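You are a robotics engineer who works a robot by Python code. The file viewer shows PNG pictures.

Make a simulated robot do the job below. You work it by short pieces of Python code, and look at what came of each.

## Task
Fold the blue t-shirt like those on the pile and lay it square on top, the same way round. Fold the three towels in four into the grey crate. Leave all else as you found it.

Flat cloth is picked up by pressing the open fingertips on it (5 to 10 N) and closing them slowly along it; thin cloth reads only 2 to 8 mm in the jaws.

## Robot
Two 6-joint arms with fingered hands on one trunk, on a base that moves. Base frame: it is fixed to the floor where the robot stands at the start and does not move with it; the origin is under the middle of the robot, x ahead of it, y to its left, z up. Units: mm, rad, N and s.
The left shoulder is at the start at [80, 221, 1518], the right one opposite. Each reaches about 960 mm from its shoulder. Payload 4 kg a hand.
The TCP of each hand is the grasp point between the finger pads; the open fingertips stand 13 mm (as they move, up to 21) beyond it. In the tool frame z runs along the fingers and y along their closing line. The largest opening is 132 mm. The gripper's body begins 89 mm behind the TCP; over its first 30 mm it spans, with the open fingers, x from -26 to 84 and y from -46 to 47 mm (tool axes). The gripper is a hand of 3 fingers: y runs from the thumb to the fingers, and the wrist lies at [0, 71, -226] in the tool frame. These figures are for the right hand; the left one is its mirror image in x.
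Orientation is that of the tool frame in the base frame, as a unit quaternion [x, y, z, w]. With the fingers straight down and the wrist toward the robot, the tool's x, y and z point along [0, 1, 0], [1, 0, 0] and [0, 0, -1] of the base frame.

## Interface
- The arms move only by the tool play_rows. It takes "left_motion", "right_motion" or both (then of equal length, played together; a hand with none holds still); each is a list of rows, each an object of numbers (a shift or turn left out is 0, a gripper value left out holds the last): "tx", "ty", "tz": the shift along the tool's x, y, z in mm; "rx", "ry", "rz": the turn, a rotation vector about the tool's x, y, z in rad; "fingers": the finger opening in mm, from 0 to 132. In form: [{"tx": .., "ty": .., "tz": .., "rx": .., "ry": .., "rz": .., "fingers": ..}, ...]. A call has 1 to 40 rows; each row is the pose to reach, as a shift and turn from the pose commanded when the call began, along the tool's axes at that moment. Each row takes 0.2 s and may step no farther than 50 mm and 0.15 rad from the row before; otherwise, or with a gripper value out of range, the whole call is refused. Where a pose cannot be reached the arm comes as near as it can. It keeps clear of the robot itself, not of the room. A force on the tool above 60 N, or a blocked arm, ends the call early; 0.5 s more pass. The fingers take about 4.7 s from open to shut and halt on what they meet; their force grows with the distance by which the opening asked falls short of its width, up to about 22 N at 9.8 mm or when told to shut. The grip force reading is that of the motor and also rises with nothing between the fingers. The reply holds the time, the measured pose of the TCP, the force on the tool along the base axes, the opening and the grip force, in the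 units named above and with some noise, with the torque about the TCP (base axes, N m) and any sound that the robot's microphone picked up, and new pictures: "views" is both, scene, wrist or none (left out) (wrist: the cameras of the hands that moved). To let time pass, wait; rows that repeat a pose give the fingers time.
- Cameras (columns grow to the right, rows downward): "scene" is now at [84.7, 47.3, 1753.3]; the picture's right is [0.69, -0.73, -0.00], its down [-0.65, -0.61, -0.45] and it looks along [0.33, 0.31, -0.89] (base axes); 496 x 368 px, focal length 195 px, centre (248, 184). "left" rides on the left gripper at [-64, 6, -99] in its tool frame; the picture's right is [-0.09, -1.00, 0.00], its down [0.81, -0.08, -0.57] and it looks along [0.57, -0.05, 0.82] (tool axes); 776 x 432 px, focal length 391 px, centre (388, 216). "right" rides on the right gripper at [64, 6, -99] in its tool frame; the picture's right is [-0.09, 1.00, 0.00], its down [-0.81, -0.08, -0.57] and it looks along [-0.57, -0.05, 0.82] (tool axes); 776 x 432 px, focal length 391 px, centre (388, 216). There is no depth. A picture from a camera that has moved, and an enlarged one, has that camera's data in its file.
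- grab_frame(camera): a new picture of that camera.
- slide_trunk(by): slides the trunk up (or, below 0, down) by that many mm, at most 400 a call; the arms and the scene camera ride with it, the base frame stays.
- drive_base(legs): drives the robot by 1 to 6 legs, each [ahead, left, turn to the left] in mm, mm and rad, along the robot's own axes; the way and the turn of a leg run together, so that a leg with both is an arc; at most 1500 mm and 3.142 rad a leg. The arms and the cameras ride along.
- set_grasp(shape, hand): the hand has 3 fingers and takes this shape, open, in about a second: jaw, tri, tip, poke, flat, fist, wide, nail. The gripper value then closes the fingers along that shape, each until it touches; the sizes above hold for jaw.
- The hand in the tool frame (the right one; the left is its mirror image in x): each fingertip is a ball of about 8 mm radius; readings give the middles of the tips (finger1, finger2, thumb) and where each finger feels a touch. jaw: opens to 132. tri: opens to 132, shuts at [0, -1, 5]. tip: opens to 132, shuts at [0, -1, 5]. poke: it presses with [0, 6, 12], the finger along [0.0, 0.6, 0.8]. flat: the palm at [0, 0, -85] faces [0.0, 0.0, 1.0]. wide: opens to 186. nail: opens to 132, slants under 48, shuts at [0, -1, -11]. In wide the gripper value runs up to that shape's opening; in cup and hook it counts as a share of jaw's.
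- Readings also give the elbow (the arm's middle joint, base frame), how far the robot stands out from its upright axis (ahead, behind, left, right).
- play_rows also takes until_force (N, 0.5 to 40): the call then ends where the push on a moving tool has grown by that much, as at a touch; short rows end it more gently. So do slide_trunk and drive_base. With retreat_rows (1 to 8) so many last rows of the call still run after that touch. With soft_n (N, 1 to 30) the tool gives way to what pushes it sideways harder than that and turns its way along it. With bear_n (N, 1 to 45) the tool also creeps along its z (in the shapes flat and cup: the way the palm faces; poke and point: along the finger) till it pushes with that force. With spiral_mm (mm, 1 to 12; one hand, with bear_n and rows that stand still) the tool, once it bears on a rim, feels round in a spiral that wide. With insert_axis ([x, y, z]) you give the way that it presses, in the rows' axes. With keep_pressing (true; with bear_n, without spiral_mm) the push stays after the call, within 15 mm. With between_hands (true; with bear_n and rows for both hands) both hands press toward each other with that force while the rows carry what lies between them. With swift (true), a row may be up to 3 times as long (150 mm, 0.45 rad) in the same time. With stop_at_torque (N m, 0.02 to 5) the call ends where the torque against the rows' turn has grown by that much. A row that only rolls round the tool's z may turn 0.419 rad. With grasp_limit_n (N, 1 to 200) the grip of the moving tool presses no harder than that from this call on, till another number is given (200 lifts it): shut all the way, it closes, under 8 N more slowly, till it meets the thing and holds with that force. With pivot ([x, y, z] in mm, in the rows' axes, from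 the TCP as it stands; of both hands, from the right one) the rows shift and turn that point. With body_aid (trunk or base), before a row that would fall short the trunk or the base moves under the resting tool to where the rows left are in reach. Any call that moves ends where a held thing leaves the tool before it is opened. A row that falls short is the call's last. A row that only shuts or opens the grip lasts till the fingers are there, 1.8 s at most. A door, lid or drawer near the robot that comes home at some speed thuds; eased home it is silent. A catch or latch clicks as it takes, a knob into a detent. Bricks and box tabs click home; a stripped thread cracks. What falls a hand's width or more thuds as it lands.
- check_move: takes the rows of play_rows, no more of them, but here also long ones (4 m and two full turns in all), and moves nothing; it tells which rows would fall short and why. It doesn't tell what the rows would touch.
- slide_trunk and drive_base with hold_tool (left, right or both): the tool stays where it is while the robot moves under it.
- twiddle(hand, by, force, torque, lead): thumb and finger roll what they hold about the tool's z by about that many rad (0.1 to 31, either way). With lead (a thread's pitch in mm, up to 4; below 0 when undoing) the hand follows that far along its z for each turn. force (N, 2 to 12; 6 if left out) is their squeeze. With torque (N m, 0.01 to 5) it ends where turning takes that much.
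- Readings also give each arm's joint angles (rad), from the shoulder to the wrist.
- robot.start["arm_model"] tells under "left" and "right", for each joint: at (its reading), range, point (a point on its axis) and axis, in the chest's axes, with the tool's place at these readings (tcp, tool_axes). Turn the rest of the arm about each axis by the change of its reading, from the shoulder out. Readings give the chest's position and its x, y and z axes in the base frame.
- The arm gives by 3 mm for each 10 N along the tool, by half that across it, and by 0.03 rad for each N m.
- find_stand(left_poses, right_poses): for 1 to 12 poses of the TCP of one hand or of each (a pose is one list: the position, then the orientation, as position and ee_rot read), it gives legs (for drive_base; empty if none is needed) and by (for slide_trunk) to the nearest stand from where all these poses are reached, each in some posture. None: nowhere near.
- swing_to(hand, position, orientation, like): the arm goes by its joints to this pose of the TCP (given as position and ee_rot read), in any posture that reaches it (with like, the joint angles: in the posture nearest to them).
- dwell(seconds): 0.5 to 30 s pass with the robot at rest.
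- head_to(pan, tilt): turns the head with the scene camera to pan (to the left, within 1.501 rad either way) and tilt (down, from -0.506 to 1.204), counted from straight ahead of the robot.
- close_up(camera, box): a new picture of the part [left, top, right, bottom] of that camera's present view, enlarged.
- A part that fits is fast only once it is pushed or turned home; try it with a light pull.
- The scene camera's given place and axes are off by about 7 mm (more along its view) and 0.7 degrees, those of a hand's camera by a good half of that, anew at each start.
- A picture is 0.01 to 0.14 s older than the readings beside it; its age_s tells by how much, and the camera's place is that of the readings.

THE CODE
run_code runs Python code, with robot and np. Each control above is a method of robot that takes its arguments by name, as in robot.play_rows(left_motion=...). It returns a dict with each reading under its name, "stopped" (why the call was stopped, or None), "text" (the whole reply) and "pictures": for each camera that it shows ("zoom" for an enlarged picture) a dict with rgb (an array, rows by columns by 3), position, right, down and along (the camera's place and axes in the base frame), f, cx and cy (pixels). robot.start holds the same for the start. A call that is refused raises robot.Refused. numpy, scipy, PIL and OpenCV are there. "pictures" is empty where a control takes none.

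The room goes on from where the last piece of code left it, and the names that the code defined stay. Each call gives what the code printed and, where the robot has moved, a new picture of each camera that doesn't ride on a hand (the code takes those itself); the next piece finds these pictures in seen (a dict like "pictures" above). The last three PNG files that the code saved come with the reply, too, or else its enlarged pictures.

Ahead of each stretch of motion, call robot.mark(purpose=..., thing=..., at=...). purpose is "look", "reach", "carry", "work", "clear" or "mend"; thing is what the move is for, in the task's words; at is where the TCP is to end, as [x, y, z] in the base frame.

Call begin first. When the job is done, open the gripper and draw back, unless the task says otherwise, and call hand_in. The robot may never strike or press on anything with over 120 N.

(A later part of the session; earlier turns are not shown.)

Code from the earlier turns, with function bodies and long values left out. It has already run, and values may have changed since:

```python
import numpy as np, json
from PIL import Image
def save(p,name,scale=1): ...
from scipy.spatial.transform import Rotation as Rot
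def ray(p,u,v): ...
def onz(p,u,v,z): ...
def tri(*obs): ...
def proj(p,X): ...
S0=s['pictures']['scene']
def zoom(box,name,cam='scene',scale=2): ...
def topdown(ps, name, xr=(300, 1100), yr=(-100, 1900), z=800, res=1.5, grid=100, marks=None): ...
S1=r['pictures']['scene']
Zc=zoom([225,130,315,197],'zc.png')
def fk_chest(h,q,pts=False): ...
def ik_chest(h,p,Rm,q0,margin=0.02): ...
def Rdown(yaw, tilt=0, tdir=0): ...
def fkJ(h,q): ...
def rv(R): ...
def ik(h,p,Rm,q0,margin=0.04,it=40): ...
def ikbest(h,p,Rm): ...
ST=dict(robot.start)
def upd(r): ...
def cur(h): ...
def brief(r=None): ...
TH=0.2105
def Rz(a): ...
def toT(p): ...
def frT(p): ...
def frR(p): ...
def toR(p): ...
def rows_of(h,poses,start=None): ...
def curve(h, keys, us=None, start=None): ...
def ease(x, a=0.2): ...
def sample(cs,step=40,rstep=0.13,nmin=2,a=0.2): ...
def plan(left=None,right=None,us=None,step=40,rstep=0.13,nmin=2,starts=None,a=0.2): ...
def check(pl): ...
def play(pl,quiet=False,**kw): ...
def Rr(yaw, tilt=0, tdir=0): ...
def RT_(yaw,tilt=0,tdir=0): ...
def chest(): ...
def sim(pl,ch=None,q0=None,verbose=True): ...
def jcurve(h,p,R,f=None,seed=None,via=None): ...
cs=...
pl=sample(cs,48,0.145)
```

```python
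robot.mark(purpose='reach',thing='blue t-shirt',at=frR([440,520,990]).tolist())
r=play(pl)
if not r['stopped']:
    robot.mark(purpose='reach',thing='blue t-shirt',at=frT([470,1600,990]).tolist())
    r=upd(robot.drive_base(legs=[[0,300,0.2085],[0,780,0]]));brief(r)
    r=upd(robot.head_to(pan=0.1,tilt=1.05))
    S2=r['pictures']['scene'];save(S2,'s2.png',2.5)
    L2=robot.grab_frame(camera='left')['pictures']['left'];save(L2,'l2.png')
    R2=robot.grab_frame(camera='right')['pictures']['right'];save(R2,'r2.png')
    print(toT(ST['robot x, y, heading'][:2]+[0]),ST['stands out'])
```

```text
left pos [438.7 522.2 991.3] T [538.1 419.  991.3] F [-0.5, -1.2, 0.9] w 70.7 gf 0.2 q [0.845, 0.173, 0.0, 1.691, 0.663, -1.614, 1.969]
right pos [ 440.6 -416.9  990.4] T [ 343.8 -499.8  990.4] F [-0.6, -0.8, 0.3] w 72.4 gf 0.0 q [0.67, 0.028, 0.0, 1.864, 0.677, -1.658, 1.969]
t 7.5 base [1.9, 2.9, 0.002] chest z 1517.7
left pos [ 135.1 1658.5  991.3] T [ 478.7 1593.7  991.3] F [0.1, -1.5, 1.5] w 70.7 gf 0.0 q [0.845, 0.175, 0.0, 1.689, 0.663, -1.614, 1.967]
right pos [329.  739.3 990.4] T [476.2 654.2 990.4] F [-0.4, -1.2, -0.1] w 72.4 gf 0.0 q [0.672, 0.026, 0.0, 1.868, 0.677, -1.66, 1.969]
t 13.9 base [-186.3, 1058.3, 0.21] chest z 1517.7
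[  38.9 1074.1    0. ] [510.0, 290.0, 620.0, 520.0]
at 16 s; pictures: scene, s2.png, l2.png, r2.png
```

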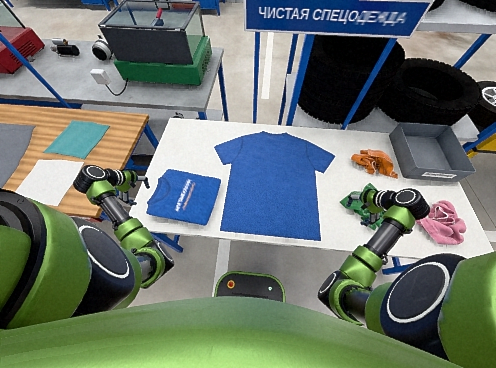

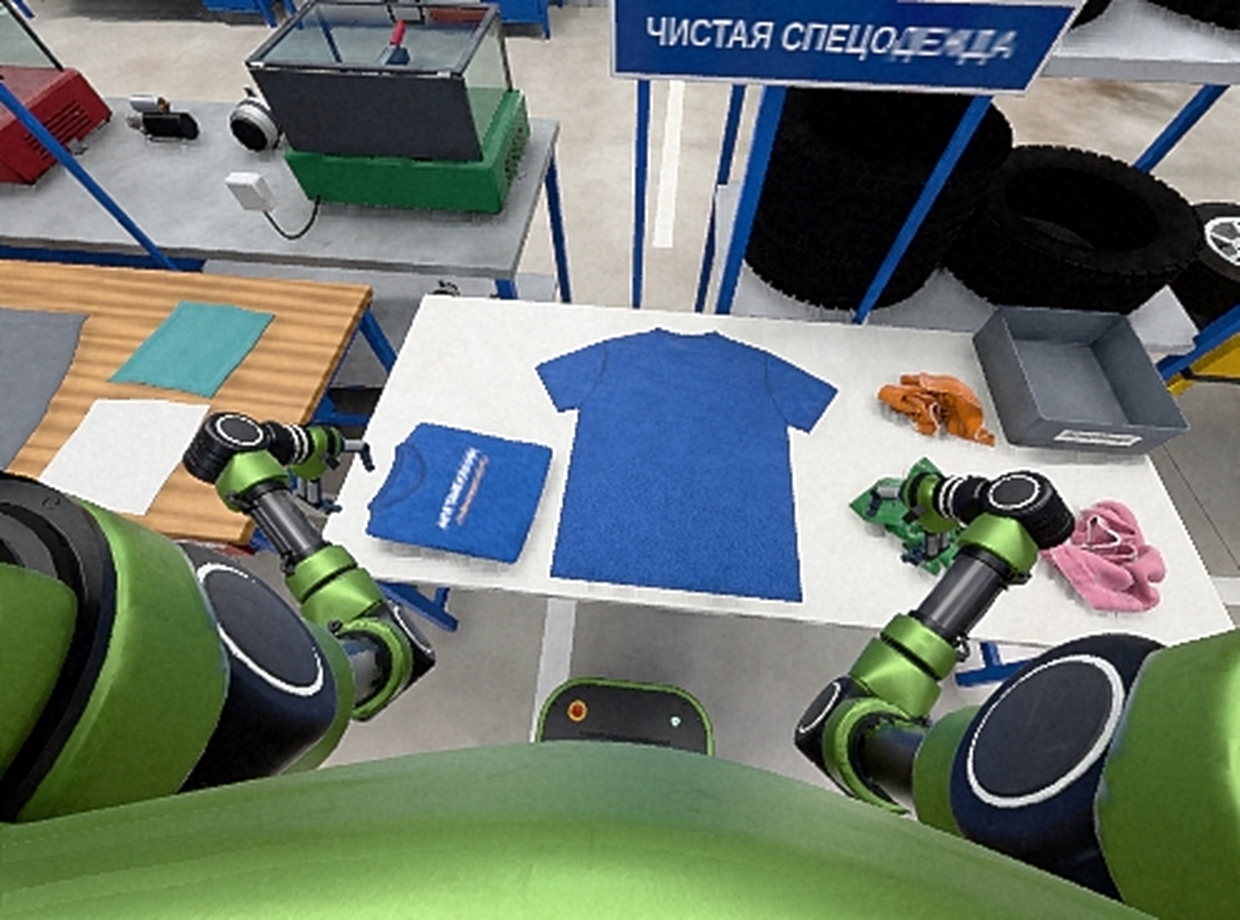

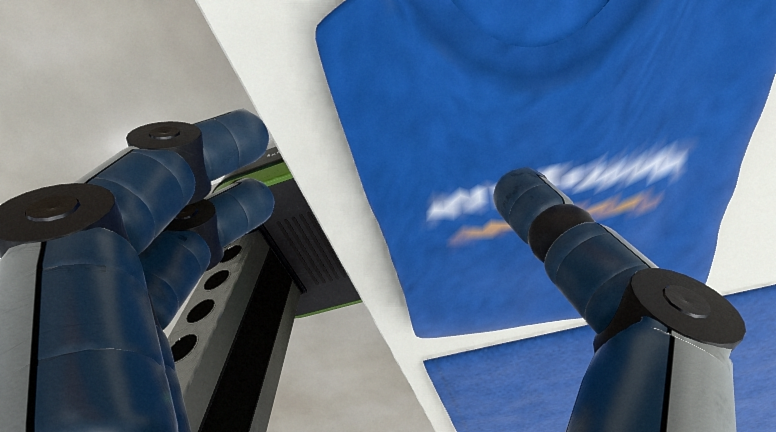

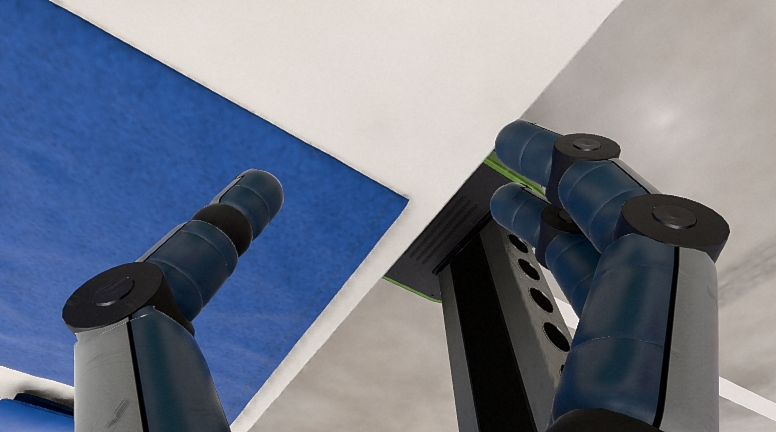

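```python
def camT(p):
    q=dict(p)
    for k in('position','right','down','along'): q[k]=toT(p[k])
    return q
def zoomT(box,cam='scene'):
    return camT(robot.close_up(camera=cam,box=[int(round(b)) for b in box])['pictures']['zoom'])
def tiles(xr,yr,z=800,nx=2,ny=2,base=None):
    base=base or camT(robot.grab_frame(camera='scene')['pictures']['scene']);out=[base]
    xs=np.linspace(*xr,nx+1);ys=np.linspace(*yr,ny+1)
    for i in range(nx):
        for j in range(ny):
            uv=proj(base,np.array([[x,y,z] for x in xs[i:i+2] for y in ys[j:j+2]]))
            b=np.r_[uv.min(0)-2,uv.max(0)+2];b=np.clip(b,0,[496,368,496,368])
            if b[2]-b[0]>8 and b[3]-b[1]>8: out.append(zoomT(b))
    return out
T2=tiles((330,1180),(600,1760),nx=3,ny=3)
topdown(T2,'t2.png',xr=(330,1180),yr=(560,1760),res=1.0);
Zp=zoomT([135,160,235,234]);save(Zp,'zp.png',2)
Zq=zoomT([330,135,480,250]);save(Zq,'zq.png',2)
```

```text
at 16 s; pictures: t2.png, zp.png, zq.png
```

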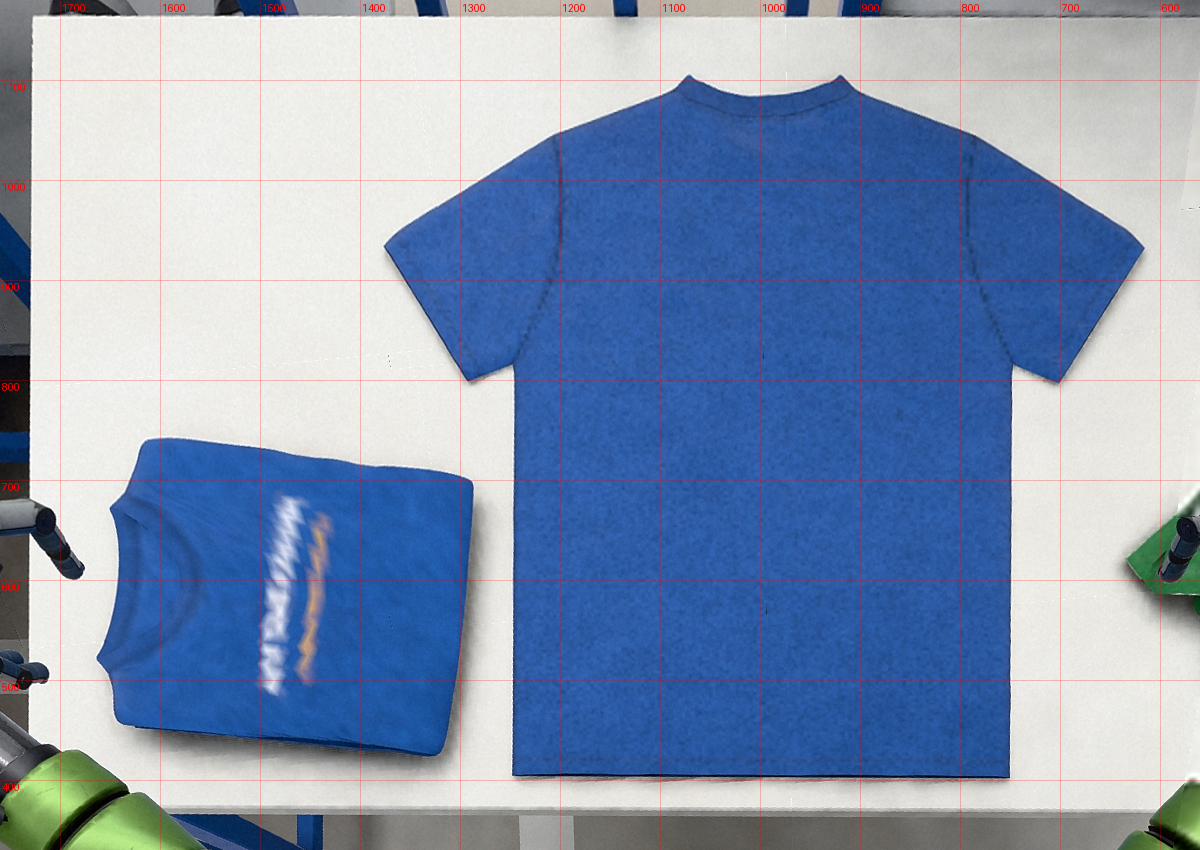

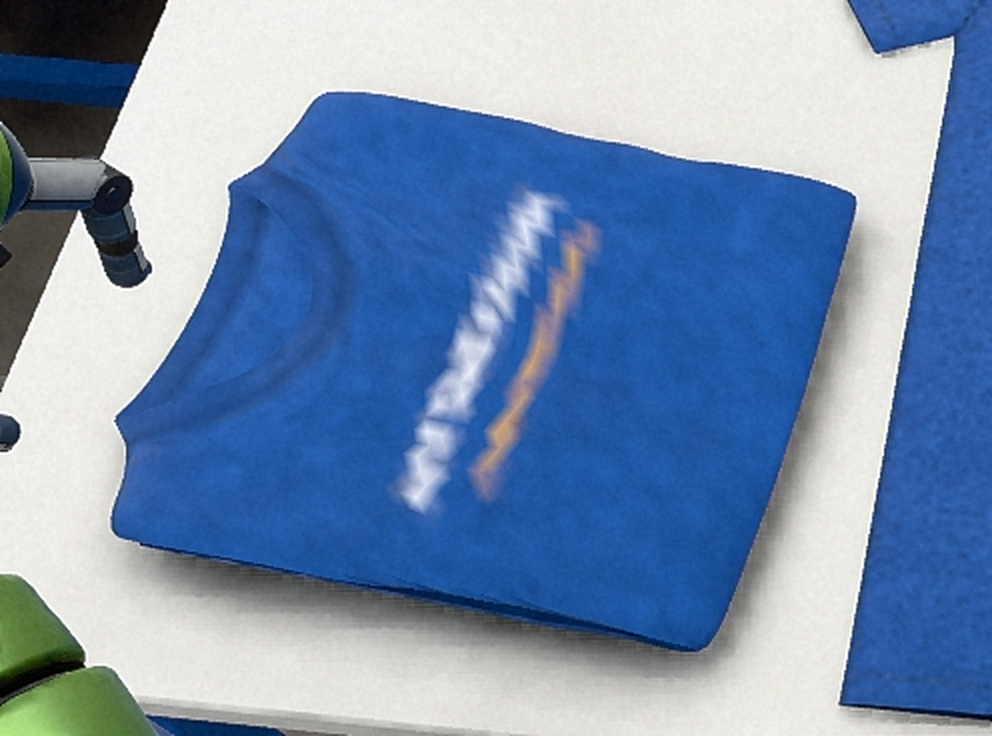

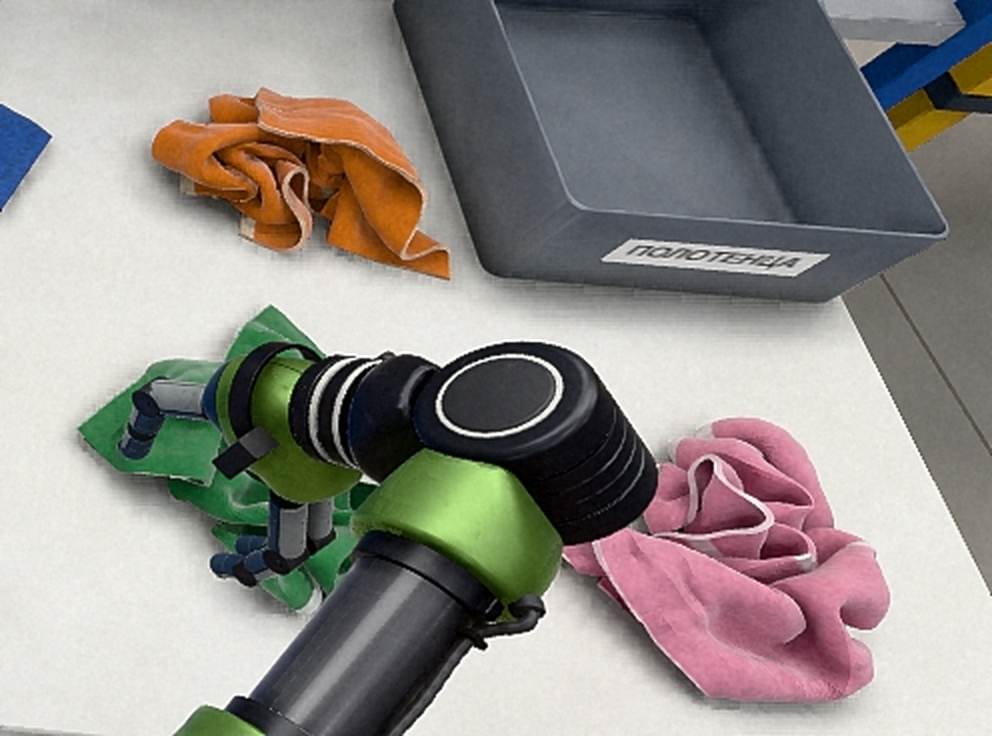

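```python
S2T=camT(S2);L2T=camT(L2);R2T=camT(R2)
def sp(cam,X): return (cam,*proj(cam,np.array(X,float)))
print('hem R',tri(sp(S2T,[402,751,800]),(R2T,409,199)), onz(R2T,409,199,800))
print('hem L',tri(sp(S2T,[405,1248,800]),(L2T,423,361)), onz(L2T,423,361,800))
print('pile nr',tri(sp(S2T,[426,1321,800]),(L2T,415,337)))
print('pile nl',tri(sp(S2T,[458,1645,800]),(L2T,317,30)))
print('logo end',tri((Zp,418/2,505/2),(L2T,430,213)),tri((Zp,535/2,197/2),(L2T,688,152)))
S1T=camT(S1);ZcT=camT(Zc)
print('pile fl',tri((ZcT,497/2,210/2),(Zp,322/2,95/2)),'nl',tri((ZcT,188/2,242/2),(Zp,113/2,527/2)))
print('collar',tri((ZcT,250/2,228/2),(Zp,115/2,420/2)),tri((ZcT,420/2,210/2),(Zp,230/2,187/2)))
# column: front-right and front-left vertical edges
for cam,pts in((R2T,[(440,272),(465,430),(480,232),(520,330),(515,228),(550,290)]),(L2T,[(262,235),(205,420),(300,290),(270,420)])):
    o=cam['position']
    for uv in pts:
        o,d=ray(cam,*uv);print(uv,o,np.round(d/np.hypot(d[0],d[1]),3).tolist())
```

```text
hem R (array([399.7, 749.9, 801.3]), [2.5, 2.5]) [397.3 749.  800. ]
hem L (array([ 400.4, 1249. ,  802.2]), [4.2, 4.2]) [ 396.  1248.5  800. ]
pile nr (array([ 413.5, 1317.8,  821.5]), [6.3, 6.3])
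pile nl (array([ 446.2, 1627.9,  831.3]), [2.0, 2.0])
logo end (array([ 473.7, 1474.9,  831.9]), [3.7, 3.7]) (array([ 664.1, 1460.7,  828. ]), [0.8, 0.8])
pile fl (array([ 711.9, 1592.2,  842.4]), [0.3, 0.3]) nl (array([ 445. , 1618.4,  841.9]), [2.3, 2.3])
collar (array([ 507. , 1645.3,  829.9]), [2.0, 2.0]) (array([ 655.7, 1632.6,  828.8]), [1.1, 1.1])
(440, 272) [ 509.3  601.2 1088.8] [-0.674, 0.739, -1.045]
(465, 430) [ 509.3  601.2 1088.8] [-0.674, 0.739, -0.484]
(480, 232) [ 509.3  601.2 1088.8] [-0.794, 0.607, -1.22]
(520, 330) [ 509.3  601.2 1088.8] [-0.809, 0.588, -0.74]
(515, 228) [ 509.3  601.2 1088.8] [-0.865, 0.502, -1.175]
(550, 290) [ 509.3  601.2 1088.8] [-0.875, 0.484, -0.847]
(262, 235) [ 500.  1654.1 1090.8] [-0.744, -0.668, -1.15]
(205, 420) [ 500.  1654.1 1090.8] [-0.711, -0.703, -0.475]
(300, 290) [ 500.  1654.1 1090.8] [-0.608, -0.794, -0.939]
(270, 420) [ 500.  1654.1 1090.8] [-0.602, -0.799, -0.502]
at 16 s; pictures: none, as the robot has not moved
```

```python
topdown([S2T,Zp],'tp.png',xr=(360,780),yr=(1230,1700),z=829,res=0.5,grid=50);
Zp2=zoomT([140,195,215,232]);save(Zp2,'zp2.png',2)
p=zoomT([330,270,776,432],'left');save(p,'lp.png',1.3)
```

```text
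at 16 s; pictures: tp.png, zp2.png, lp.png
```

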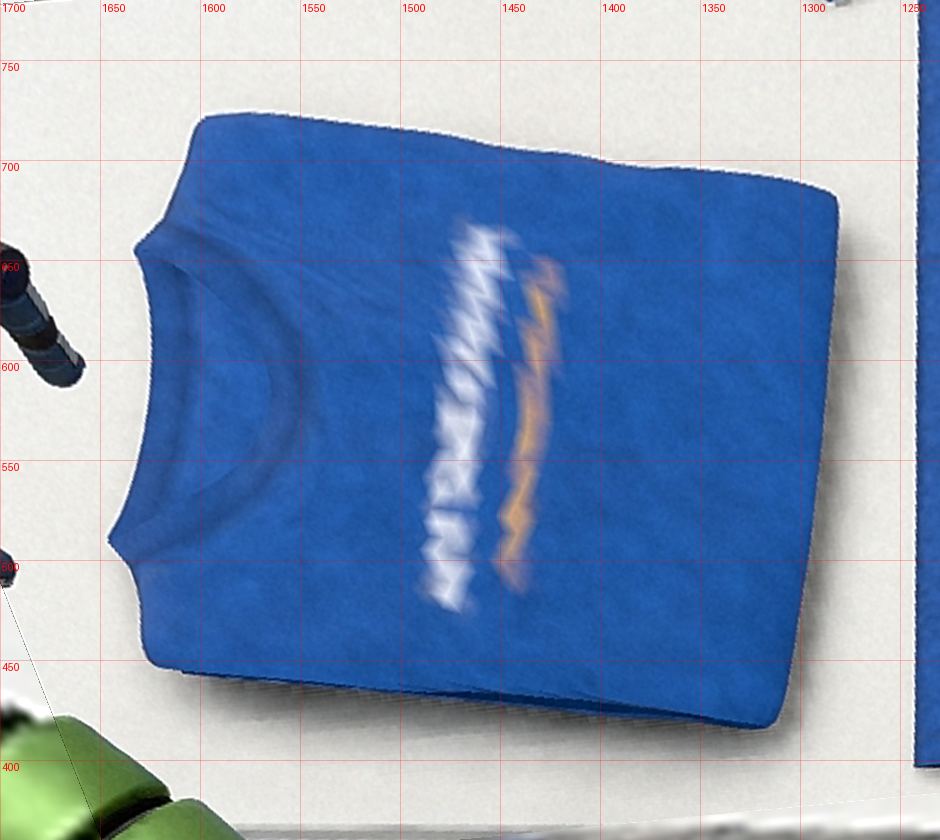

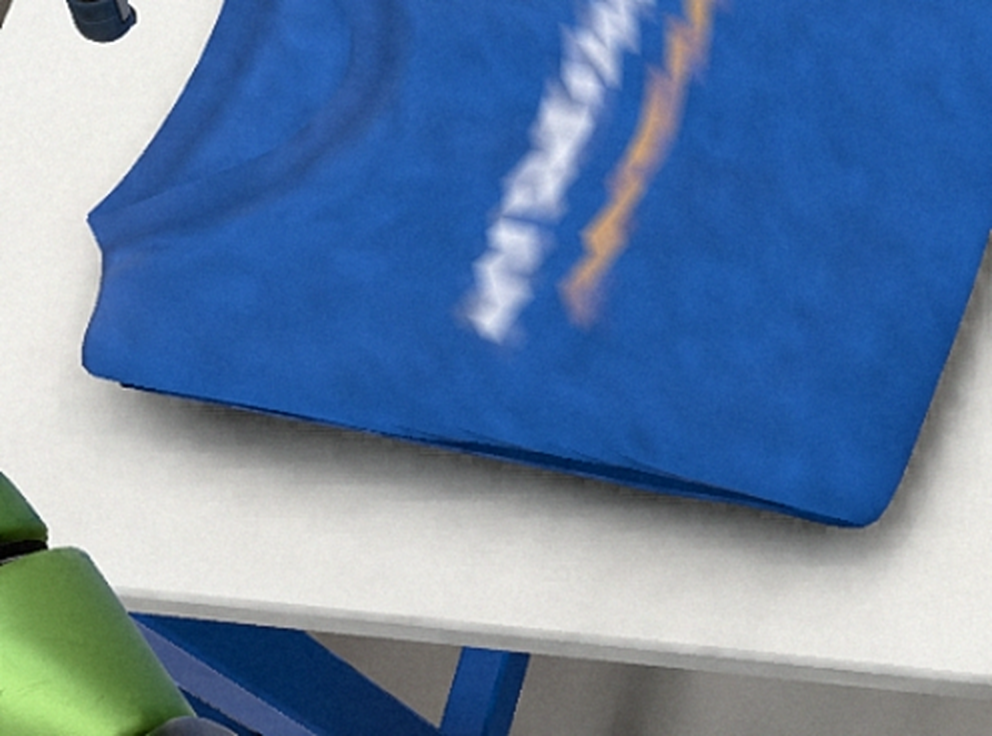

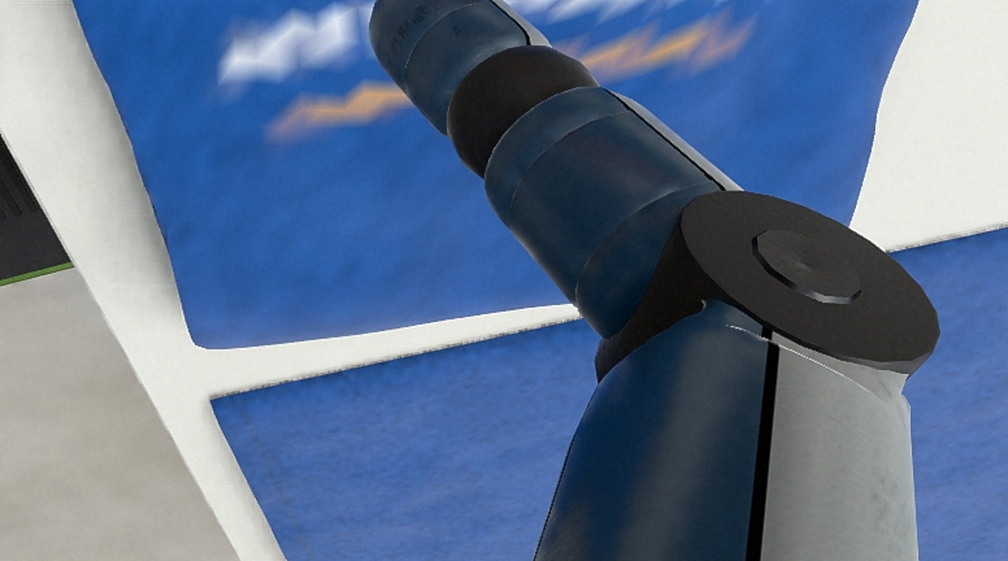

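```python
def chk(h,poses):
    t=robot.check_move(**{h+'_motion':rows_of(h,poses)})['text'].split('\n')[0]
    return t
for z in (810,960,1060):
  for y in (130,0,-100):
    for x in (260,200,150):
        az=np.arctan2(y-221,x-75)
        yaw=az+2.2
        t=chk('left',[(frR([400,300,z]),Rr(2.2),None),(frR([x,y,z]),Rr(yaw),None)])
        print(z,y,x,round(yaw,2),t[:150])
```

```text
810 130 260 1.74 every row is in reach
810 130 200 1.57 left hand would fall short: row 2 (row 2: the arm would meet the robot's body; short by 138.0 mm and 0.332 rad; another posture of the arm reaches the
810 130 150 1.32 left hand would fall short: row 2 (row 2: the arm would meet the robot's body; short by 174.0 mm and 0.506 rad; another posture of the arm reaches the
810 0 260 1.33 every row is in reach
810 0 200 1.14 every row is in reach
810 0 150 0.96 every row is in reach
810 -100 260 1.15 every row is in reach
810 -100 200 1.0 every row is in reach
810 -100 150 0.86 every row is in reach
960 130 260 1.74 every row is in reach
960 130 200 1.57 left hand would fall short: row 2 (row 2: the arm would meet the robot's body; short by 164.0 mm and 0.401 rad; another posture of the arm reaches the
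960 130 150 1.32 left hand would fall short: row 2 (row 2: the arm would meet the robot's body; short by 201.0 mm and 0.593 rad; another posture of the arm reaches the
960 0 260 1.33 every row is in reach
960 0 200 1.14 every row is in reach
960 0 150 0.96 every row is in reach
960 -100 260 1.15 every row is in reach
960 -100 200 1.0 every row is in reach
960 -100 150 0.86 every row is in reach
1060 130 260 1.74 every row is in reach
1060 130 200 1.57 left hand would fall short: row 2 (row 2: the arm would meet the robot's body; short by 135.0 mm and 0.332 rad; the last pose is in reach with the tru
1060 130 150 1.32 left hand would fall short: row 2 (row 2: the arm would meet the robot's body; short by 173.0 mm and 0.506 rad; the last pose is in reach with the tru
1060 0 260 1.33 every row is in reach
1060 0 200 1.14 every row is in reach
1060 0 150 0.96 every row is in reach
1060 -100 260 1.15 every row is in reach
1060 -100 200 1.0 every row is in reach
1060 -100 150 0.86 every row is in reach
at 16 s; pictures: scene
```

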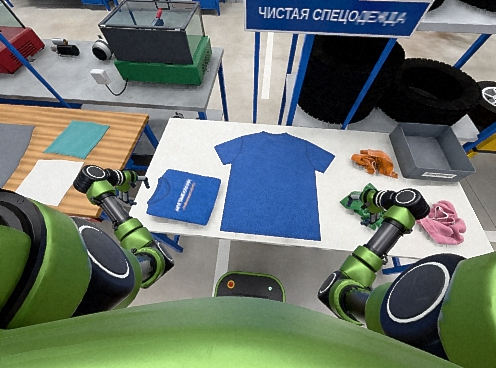

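```python
print(ST['left_fingertips'],ST['right_fingertips'],ST['left_width'],ST['right_width']);brief()
def vchest(n,t,a,z):
    return frT([n,t,0])+Rz(TH+a)@np.array([3.5,-1.7,0])+[0,0,z],Rz(TH+a)@Rot.from_rotvec([-0.0008,-0.0035,0]).as_matrix()
def foldpath(p0,p1,R0,R1=None,k=0.75,N=14,z1=None):
    p0=np.array(p0,float);p1=np.array(p1,float);d=np.linalg.norm((p1-p0)[:2])/2;out=[]
    for i in range(N+1):
        ph=np.pi*i/N;u=(1-np.cos(ph))/2
        R=R0 if R1 is None else Rot.from_rotvec(rv(R1@R0.T)*u).as_matrix()@R0
        out.append((frT(p0+(p1-p0)*u+[0,0,k*d*np.sin(ph)]),R,None))
    return out
seed={'left':[-1.2,0.3,0,1.6,0.6,-1.6,2.0],'right':[0.2,1.0,0,0.5,0.6,-1.5,2.0]}
for n0 in (230,260,290):
  for zc in (1368,1318):
    print(n0,zc)
    pl={'left':foldpath([430,785,815],[430,941,825],RT_(0.9)),'right':foldpath([935,660,815],[935,1066,825],RT_(-2.15))}
    sim(pl,vchest(n0,998,0,zc),seed)
```

```text
[[-12.3, 43.6, 4.6], [12.0, 44.3, 5.1], [-0.6, -44.5, 3.9]] [[11.6, 43.7, 5.0], [-12.0, 44.1, 4.4], [-0.4, -44.8, 4.7]] 70.7 72.4
left pos [ 134.8 1659.7  990.9] T [ 478.6 1594.9  990.9] F [0.0, -1.3, 1.6] w 70.7 gf 0.1 q [0.845, 0.175, 0.0, 1.689, 0.663, -1.614, 1.967]
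right pos [328.8 740.5 990.7] T [476.3 655.5 990.7] F [-0.1, -1.5, -0.4] w 72.4 gf 0.0 q [0.672, 0.026, 0.0, 1.868, 0.677, -1.66, 1.969]
t 15.8 base [-186.4, 1058.5, 0.21] chest z 1517.7
230 1368
left n 15 maxerr 0.3 at 12 q end [-0.93, -0.28, 0.0, 2.11, 0.68, -1.61, 1.94] q6min -1.69 elbow zmin 992
right n 15 maxerr 0.2 at 14 q end [-0.38, 0.81, 0.0, 0.6, 0.5, -0.88, 2.31] q6min -1.57 elbow zmin 1094
230 1318
left n 15 maxerr 0.3 at 2 q end [-0.93, -0.24, 0.0, 2.23, 0.69, -1.73, 2.04] q6min -1.82 elbow zmin 942
right n 15 maxerr 0.1 at 0 q end [-0.38, 0.77, 0.0, 0.83, 0.44, -1.05, 2.41] q6min -1.66 elbow zmin 1053
260 1368
left n 15 maxerr 0.3 at 14 q end [-1.02, -0.33, 0.0, 2.15, 0.65, -1.55, 2.0] q6min -1.64 elbow zmin 992
right n 15 maxerr 0.1 at 14 q end [-0.4, 0.67, 0.0, 0.86, 0.45, -0.98, 2.4] q6min -1.62 elbow zmin 1073
260 1318
left n 15 maxerr 0.3 at 12 q end [-1.02, -0.29, 0.0, 2.27, 0.66, -1.67, 2.1] q6min -1.77 elbow zmin 942
right n 15 maxerr 0.0 at 14 q end [-0.4, 0.66, 0.0, 1.03, 0.41, -1.12, 2.48] q6min -1.72 elbow zmin 1028
290 1368
left n 15 maxerr 0.3 at 14 q end [-1.13, -0.37, 0.0, 2.18, 0.62, -1.48, 2.08] q6min -1.59 elbow zmin 992
right n 15 maxerr 0.0 at 14 q end [-0.42, 0.56, 0.0, 1.05, 0.42, -1.04, 2.46] q6min -1.67 elbow zmin 1055
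290 1318
left n 15 maxerr 0.3 at 12 q end [-1.13, -0.33, 0.0, 2.3, 0.62, -1.61, 2.17] q6min -1.73 elbow zmin 942
right n 15 maxerr 0.0 at 14 q end [-0.42, 0.56, 0.0, 1.19, 0.39, -1.18, 2.52] q6min -1.77 elbow zmin 1008
at 16 s; pictures: none, as the robot has not moved
```

```python
def vmap(poses,ch):
    c,C=chest();cv,Cv=ch;M=C@Cv.T
    return [(c+M@(np.asarray(p)-cv),M@R,f) for p,R,f in poses]
def vcheck(pl,ch):
    return robot.check_move(**{h+'_motion':rows_of(h,vmap(ps,ch)) for h,ps in pl.items()})['text']
ch=vchest(240,998,0,1368)
pl={'left':[(frT([600,1300,900]),RT_(2.2),None),(frT([520,1000,880]),RT_(1.4),None)]+foldpath([430,785,815],[430,941,825],RT_(0.9)),
    'right':[(frT([700,620,900]),RT_(-2.3),None),(frT([850,640,880]),RT_(-2.2),None)]+foldpath([935,660,815],[935,1066,825],RT_(-2.15))}
print(vcheck(pl,ch))
def mir(ps):
    out=[]
    for p,R,f in ps:
        q=toT(p);q[1]=1996-q[1];M=Rz(TH)@np.diag([1,-1,1])@Rz(-TH)
        out.append((frT(q),M@R@np.diag([-1,1,1]),f))
    return out
print(vcheck({'left':mir(pl['right']),'right':mir(pl['left'])},ch))
```

```text
every row is in reach
left fingertips at the last pose, as now bent (base frame): [[37.0, 1077.0, 968.0], [15.0, 1088.0, 968.0], [-13.0, 1003.0, 969.0]]
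right fingertips at the last pose, as now bent (base frame): [[470.0, 1223.0, 966.0], [448.0, 1232.0, 967.0], [492.0, 1311.0, 966.0]]
every row is in reach
left fingertips at the last pose, as now bent (base frame): [[480.0, 1176.0, 966.0], [463.0, 1159.0, 967.0], [534.0, 1105.0, 967.0]]
right fingertips at the last pose, as now bent (base frame): [[25.0, 1136.0, 968.0], [9.0, 1117.0, 968.0], [-51.0, 1183.0, 968.0]]
at 16 s; pictures: scene
```

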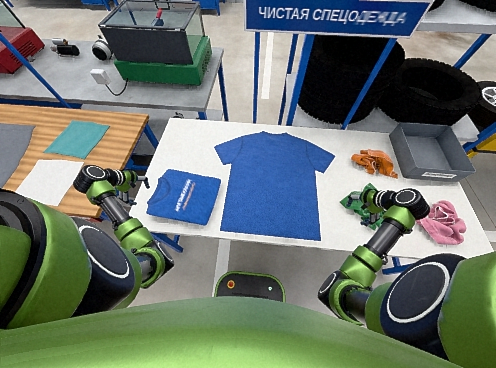

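```python
def baseT():
    x,y,a=ST['robot x, y, heading'];p=toT([x,y,0]);return np.array([p[0],p[1],a-TH])
def drive_to(n,t,a=0,**kw):
    b=baseT();d=Rz(-b[2])@np.array([n-b[0],t-b[1],0]);da=a-b[2]
    if abs(da)>1e-3:
        M=np.array([[np.sin(da),-(1-np.cos(da))],[1-np.cos(da),np.sin(da)]])/da;v=np.linalg.solve(M,d[:2])
    else: v=d[:2];da=0
    r=upd(robot.drive_base(legs=[[float(v[0]),float(v[1]),float(da)]],**kw))
    if r.get('stopped'):print('STOPPED',r['stopped'])
    print('baseT',baseT()[:2],round(baseT()[2],3));return r
robot.mark(purpose='reach',thing='blue t-shirt',at=frT([677,579,990]).tolist())
r=drive_to(240,998);brief(r)
T3=tiles((380,1180),(600,1400),nx=2,ny=2);save(T3[0],'s3.png',2)
topdown(T3,'t3.png',xr=(330,1180),yr=(560,1760),res=1.0);
```

```text
baseT [ 236.5 1002.3] 0.005
left pos [ 344.4 1627.3  990.5] T [ 676.8 1519.4  990.5] F [-0.2, -1.3, 1.4] w 70.7 gf 0.0 q [0.845, 0.176, 0.0, 1.688, 0.663, -1.614, 1.967]
right pos [540.1 708.4 989.8] T [676.2 579.9 989.8] F [-1.1, -1.7, -0.2] w 72.4 gf 0.0 q [0.672, 0.028, 0.0, 1.866, 0.677, -1.66, 1.969]
t 18.1 base [21.8, 1029.6, 0.215] chest z 1517.7
at 18 s; pictures: scene, s3.png, t3.png
```

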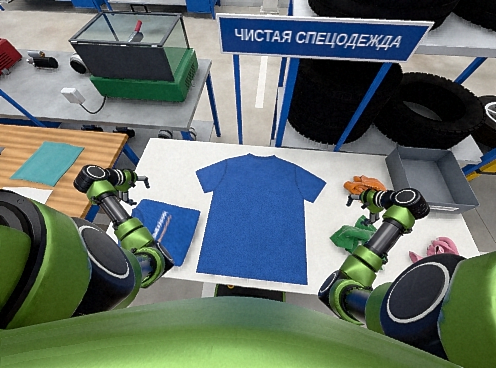

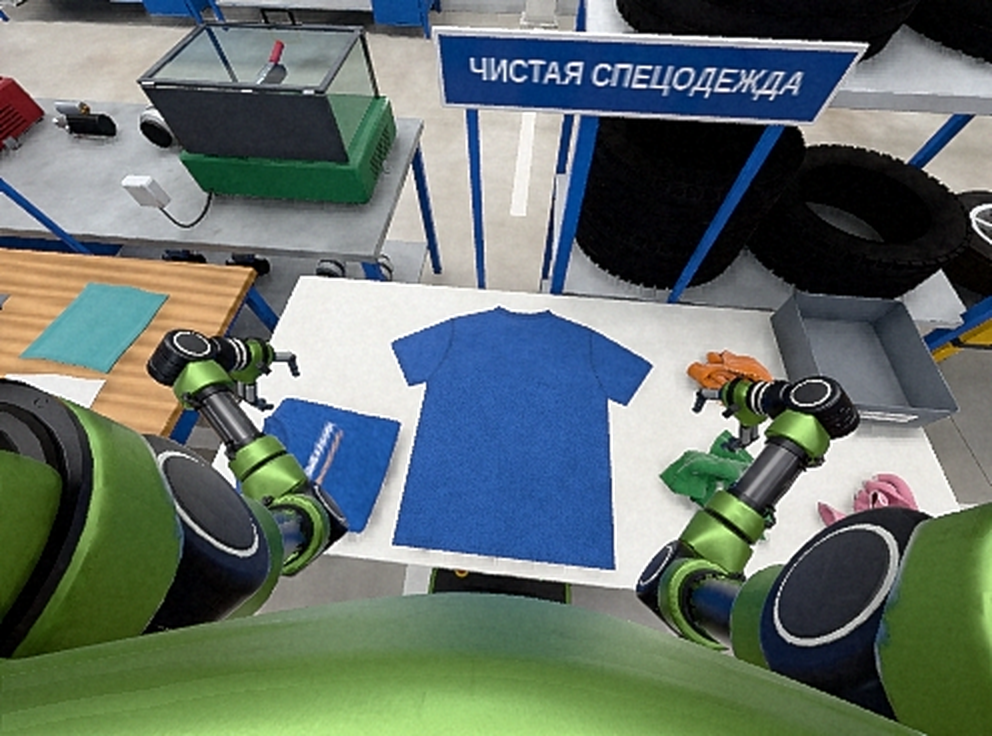

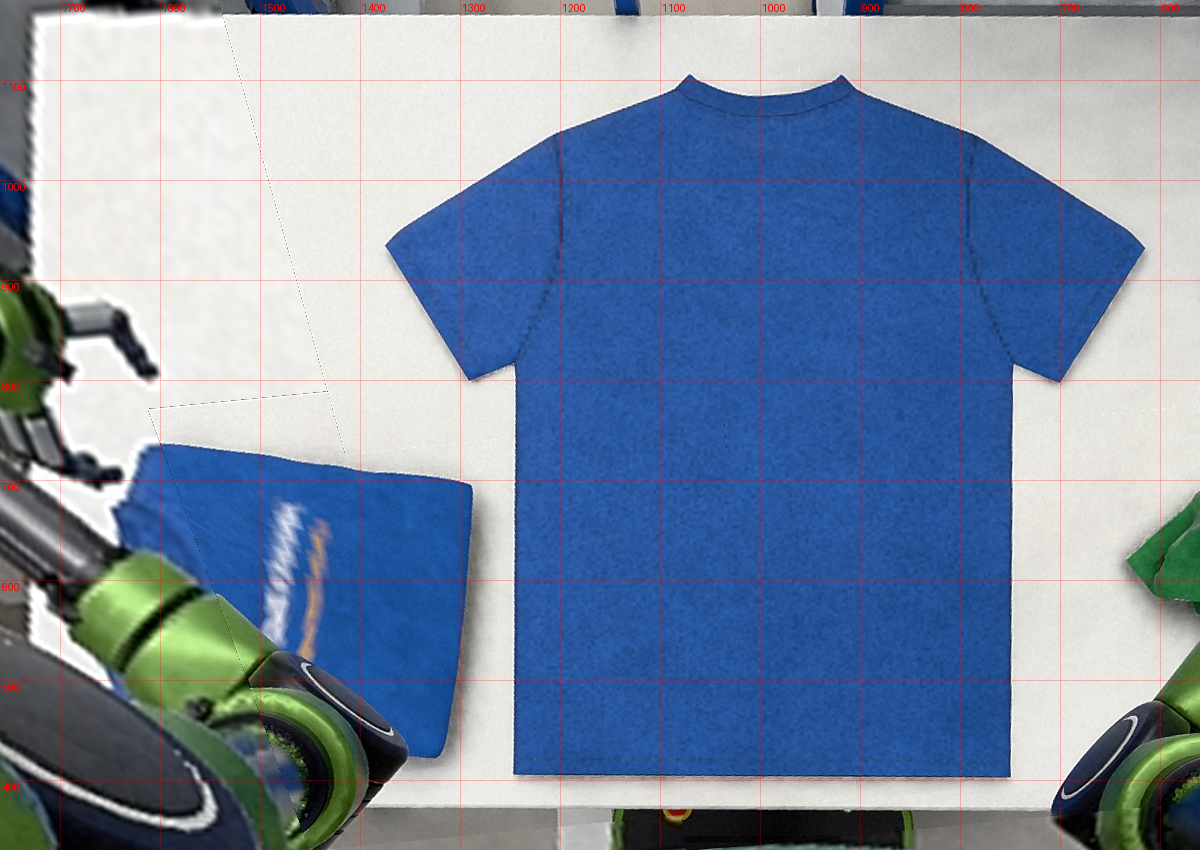

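```python
def handpics(tag,which=('left','right'),scale=1):
    out={};ims=[]
    for h in which:
        p=robot.grab_frame(camera=h)['pictures'][h];out[h]=camT(p);ims.append(np.asarray(p['rgb']).astype(np.uint8))
    im=Image.fromarray(np.vstack(ims))
    if scale!=1: im=im.resize((int(im.width*scale),int(im.height*scale)),Image.LANCZOS)
    im.save(tag+'.png');return out
pl=plan(left=[(frT([560,1150,1000]),RT_(1.9),None),(frT([424,782,1000]),RT_(1.3),36)],
        right=[(frT([800,610,1000]),RT_(-2.25),None),(frT([925,660,1000]),RT_(-2.0),36)],us=[0.5,1],step=48,rstep=0.145)
res=sim(pl);t=check(pl);print(t)
if t.startswith('every'):
    robot.mark(purpose='reach',thing='blue t-shirt, right side',at=frT([424,782,850]).tolist())
    r=play(pl)
    if not r['stopped']:
        r=upd(robot.slide_trunk(by=-150));brief(r)
        H=handpics('h1',scale=1.3)
```

```text
left n 21 maxerr 1.7 at 9 q end [-1.23, 0.04, 0.0, 1.87, 0.39, -1.33, 2.56] q6min -1.76 elbow zmin 1141
right n 21 maxerr 1.7 at 4 q end [0.3, 0.68, 0.0, 0.93, 0.69, -1.52, 1.7] q6min -1.66 elbow zmin 1144
every row is in reach
left fingertips at the last pose, as now bent (base frame): [[264.0, 897.0, 996.0], [240.0, 898.0, 996.0], [247.0, 810.0, 997.0]]
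right fingertips at the last pose, as now bent (base frame): [[767.0, 793.0, 997.0], [744.0, 798.0, 997.0], [775.0, 883.0, 997.0]]
left pos [ 249.9  853.  1000.5] T [ 422.6  782.  1000.5] F [-0.4, -1.5, -0.4] w 36.4 gf 0.1 q [-1.248, 0.042, 0.0, 1.881, 0.374, -1.332, 2.569]
right pos [ 765.2  838.2 1001.6] T [ 923.5  659.8 1001.6] F [-0.5, -0.7, 0.4] w 35.7 gf 0.1 q [0.302, 0.661, 0.0, 0.974, 0.693, -1.538, 1.705]
t 23.6 base [21.7, 1029.6, 0.215] chest z 1517.7
left pos [249.8 853.8 851.5] T [422.7 782.8 851.5] F [-0.6, -1.7, 0.4] w 36.4 gf 0.0 q [-1.246, 0.04, 0.0, 1.885, 0.374, -1.335, 2.569]
right pos [765.  838.5 852.6] T [923.3 660.1 852.6] F [0.0, -0.8, 0.2] w 35.7 gf 0.1 q [0.302, 0.661, 0.0, 0.977, 0.693, -1.541, 1.707]
t 25.9 base [21.7, 1029.6, 0.215] chest z 1367.6
at 26 s; pictures: scene, h1.png
```

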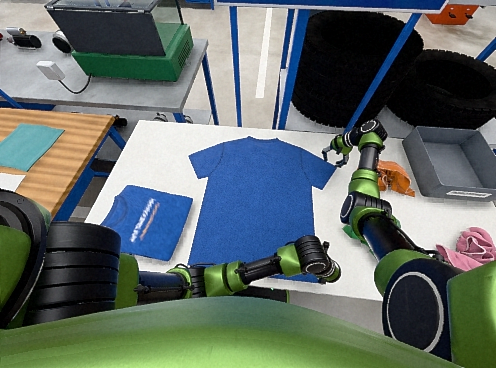

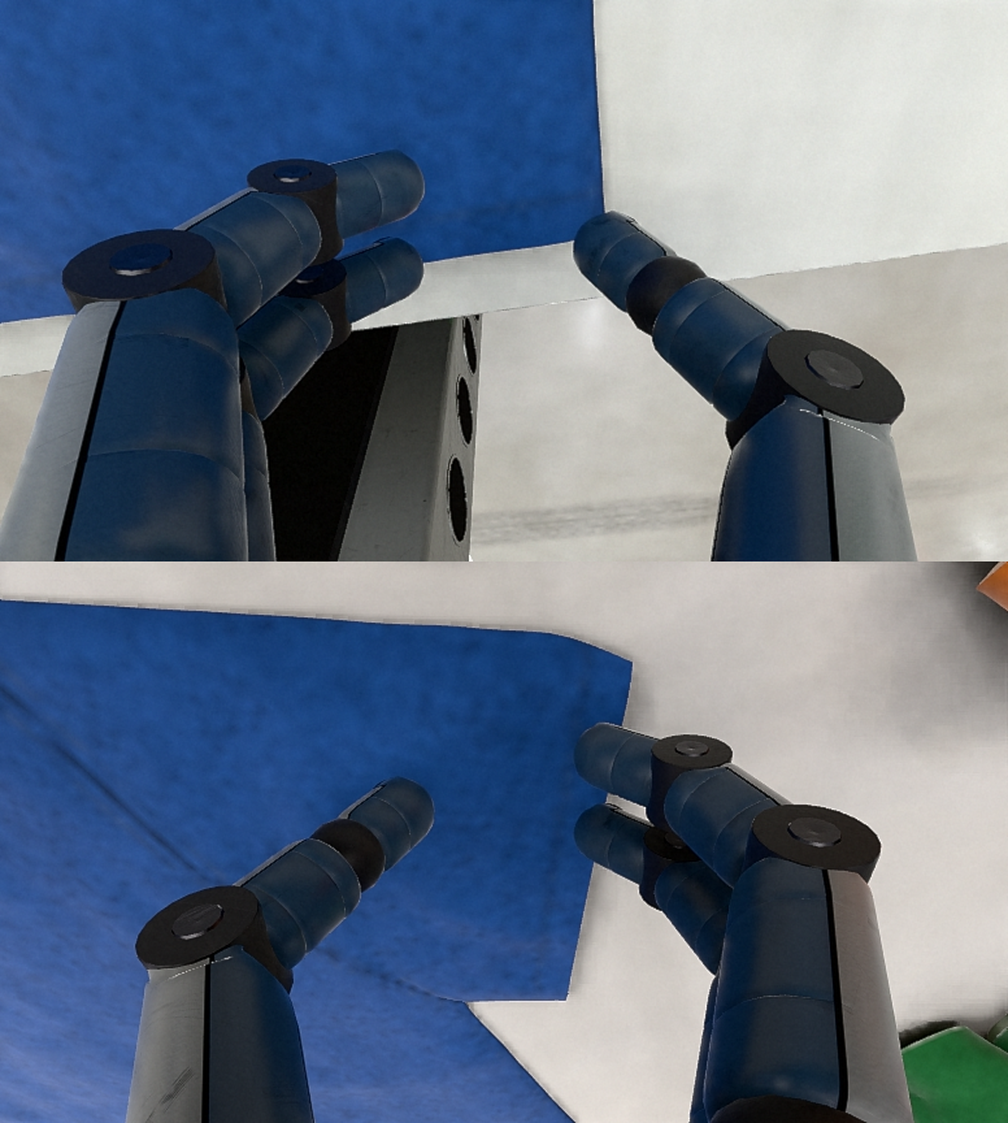

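```python
def tipsT(h):
    p,R=cur(h);return np.array([toT(p+R@np.array(t)) for t in ST[h+'_fingertips']])
for h in H: print(h,tipsT(h))
print('left edge',onz(H['left'],594/1.3,2,803),onz(H['left'],604/1.3,205/1.3,803),'hem',onz(H['left'],570/1.3,242/1.3,803),onz(H['left'],2,322/1.3,803))
print('cuff',onz(H['right'],633/1.3,661/1.3-432,803),onz(H['right'],567/1.3,1000/1.3-432,803),'top',onz(H['right'],550/1.3,632/1.3-432,803),'pit',onz(H['right'],468/1.3,1002/1.3-432,803))
```

```text
left [[440.5 804.4 846.8]
 [418.3 810.7 846.8]
 [415.9 756.  848.3]]
right [[923.1 631.8 847.4]
 [901.8 641.1 847.5]
 [934.2 685.  848.3]]
left edge [465.1 750.9 803. ] [406.9 752.2 803. ] hem [395.1 764.4 803. ] [398.1 978.8 803. ]
cuff [924.8 617.4 803. ] [798.4 699.1 803. ] top [943.5 634.3 803. ] pit [819.5 738.8 803. ]
at 26 s; pictures: none, as the robot has not moved
```

```python
def down_to(zs,step=20):
    k={}
    for h,z in zs.items():
        p,R=cur(h);p=p.copy();p[2]=z;k[h]=[(p,R,None)]
    return play(plan(**k,step=step),quiet=True)
def pinch(shift,force=7,still=3,dw=4.0,tail=2):
    # shift: {hand: -1..1}; +1 keeps the fingers still (TCP moves along +y), -1 keeps the thumb still
    n=max(int(np.ceil(ST[h+'_width']/dw)) for h in shift);mo={}
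    for h,sg in shift.items():
        w=ST[h+'_width'];rows=[{'tx':0} for _ in range(still)];nh=max(1,min(n,int(w/3.3)))
        for i in range(1,n+1):
            wi=w*max(0,1-i/nh);rows.append({'ty':sg*(w-max(wi,5))/2,'fingers':round(wi,1)})
        rows+= [dict(rows[-1]) for _ in range(tail)]
        mo[h+'_motion']=rows
    r=upd(robot.play_rows(**mo,bear_n=force));brief(r);return r
robot.mark(purpose='reach',thing='blue t-shirt, right side',at=frT([423,783,816]).tolist())
r=down_to({'left':821,'right':821});brief(r)
r=pinch({'left':1,'right':-1});print(r['text'])
H=handpics('h2',scale=1.3)
```

```text
left pos [249.2 853.7 820.9] T [422.1 782.8 820.9] F [-0.1, -1.8, 0.0] w 36.4 gf 0.0 q [-1.248, 0.026, 0.0, 1.812, 0.382, -1.253, 2.536]
right pos [764.9 838.6 820.7] T [923.2 660.3 820.7] F [0.2, -0.6, 0.6] w 35.7 gf 0.0 q [0.302, 0.674, 0.0, 0.86, 0.698, -1.461, 1.641]
t 26.8 base [21.7, 1029.6, 0.215] chest z 1367.6
left pos [250.9 868.  812.3] T [426.7 796.4 812.3] F [-0.2, -3.1, 7.9] w 8.8 gf 22.4 q [-1.222, -0.009, 0.0, 1.824, 0.403, -1.237, 2.501]
right pos [768.9 853.2 813.1] T [930.2 673.7 813.1] F [-0.8, -2.4, 8.2] w 8.8 gf 22.0 q [0.278, 0.696, 0.0, 0.794, 0.7, -1.412, 1.632]
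t 30.1 base [21.7, 1029.6, 0.215] chest z 1367.7
t: 30.1
left_position: [250.9, 868.0, 812.3]
left_ee_rot: [0.031, 1.0, -0.001, 0.003]
left_force: [-0.2, -3.1, 7.9]
left_mean force: [-0.38, -3.44, 7.52]
left_ft_torque: [0.21, -0.01, -0.01]
left_width: 8.8
left_gripper_force: 22.4
left_shape: jaw
left_fingertips: [[-12.0, 6.6, 1.6], [12.5, 6.1, 1.3], [0.0, -6.7, 1.1]]
left_joint angles: [-1.222, -0.009, 0.0, 1.824, 0.403, -1.237, 2.501]
left_elbow: [72.0, 1229.0, 992.0]
right_position: [768.9, 853.2, 813.1]
right_ee_rot: [0.994, -0.108, 0.002, 0.0]
right_force: [-0.8, -2.4, 8.2]
right_mean force: [-0.83, -2.09, 7.62]
right_ft_torque: [0.04, 0.03, -0.01]
right_width: 8.8
right_gripper_force: 22.0
right_shape: jaw
right_fingertips: [[12.3, 6.8, 2.6], [-12.7, 8.2, 3.5], [-0.4, -3.6, -0.2]]
right_joint angles: [0.278, 0.696, 0.0, 0.794, 0.7, -1.412, 1.632]
right_elbow: [415.0, 808.0, 1105.0]
left joints allow a turn about the tool's z of: [1.222, -0.349]
right joints allow a turn about the tool's z of: [1.222, -0.349]
trunk travel left (down, up): [-620.0, 220.0]
robot x, y, heading: [21.7, 1029.6, 0.215]
stands out: [780.0, 290.0, 310.0, 450.0]
chest position: [22.8, 1024.6, 1367.7]
chest axes: [[0.9782, 0.2077, -0.001], [-0.2077, 0.9782, 0.0008], [0.0011, -0.0006, 1.0]]
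head pan, tilt: [0.099, 1.051]
at 31 s; pictures: scene, h2.png
```

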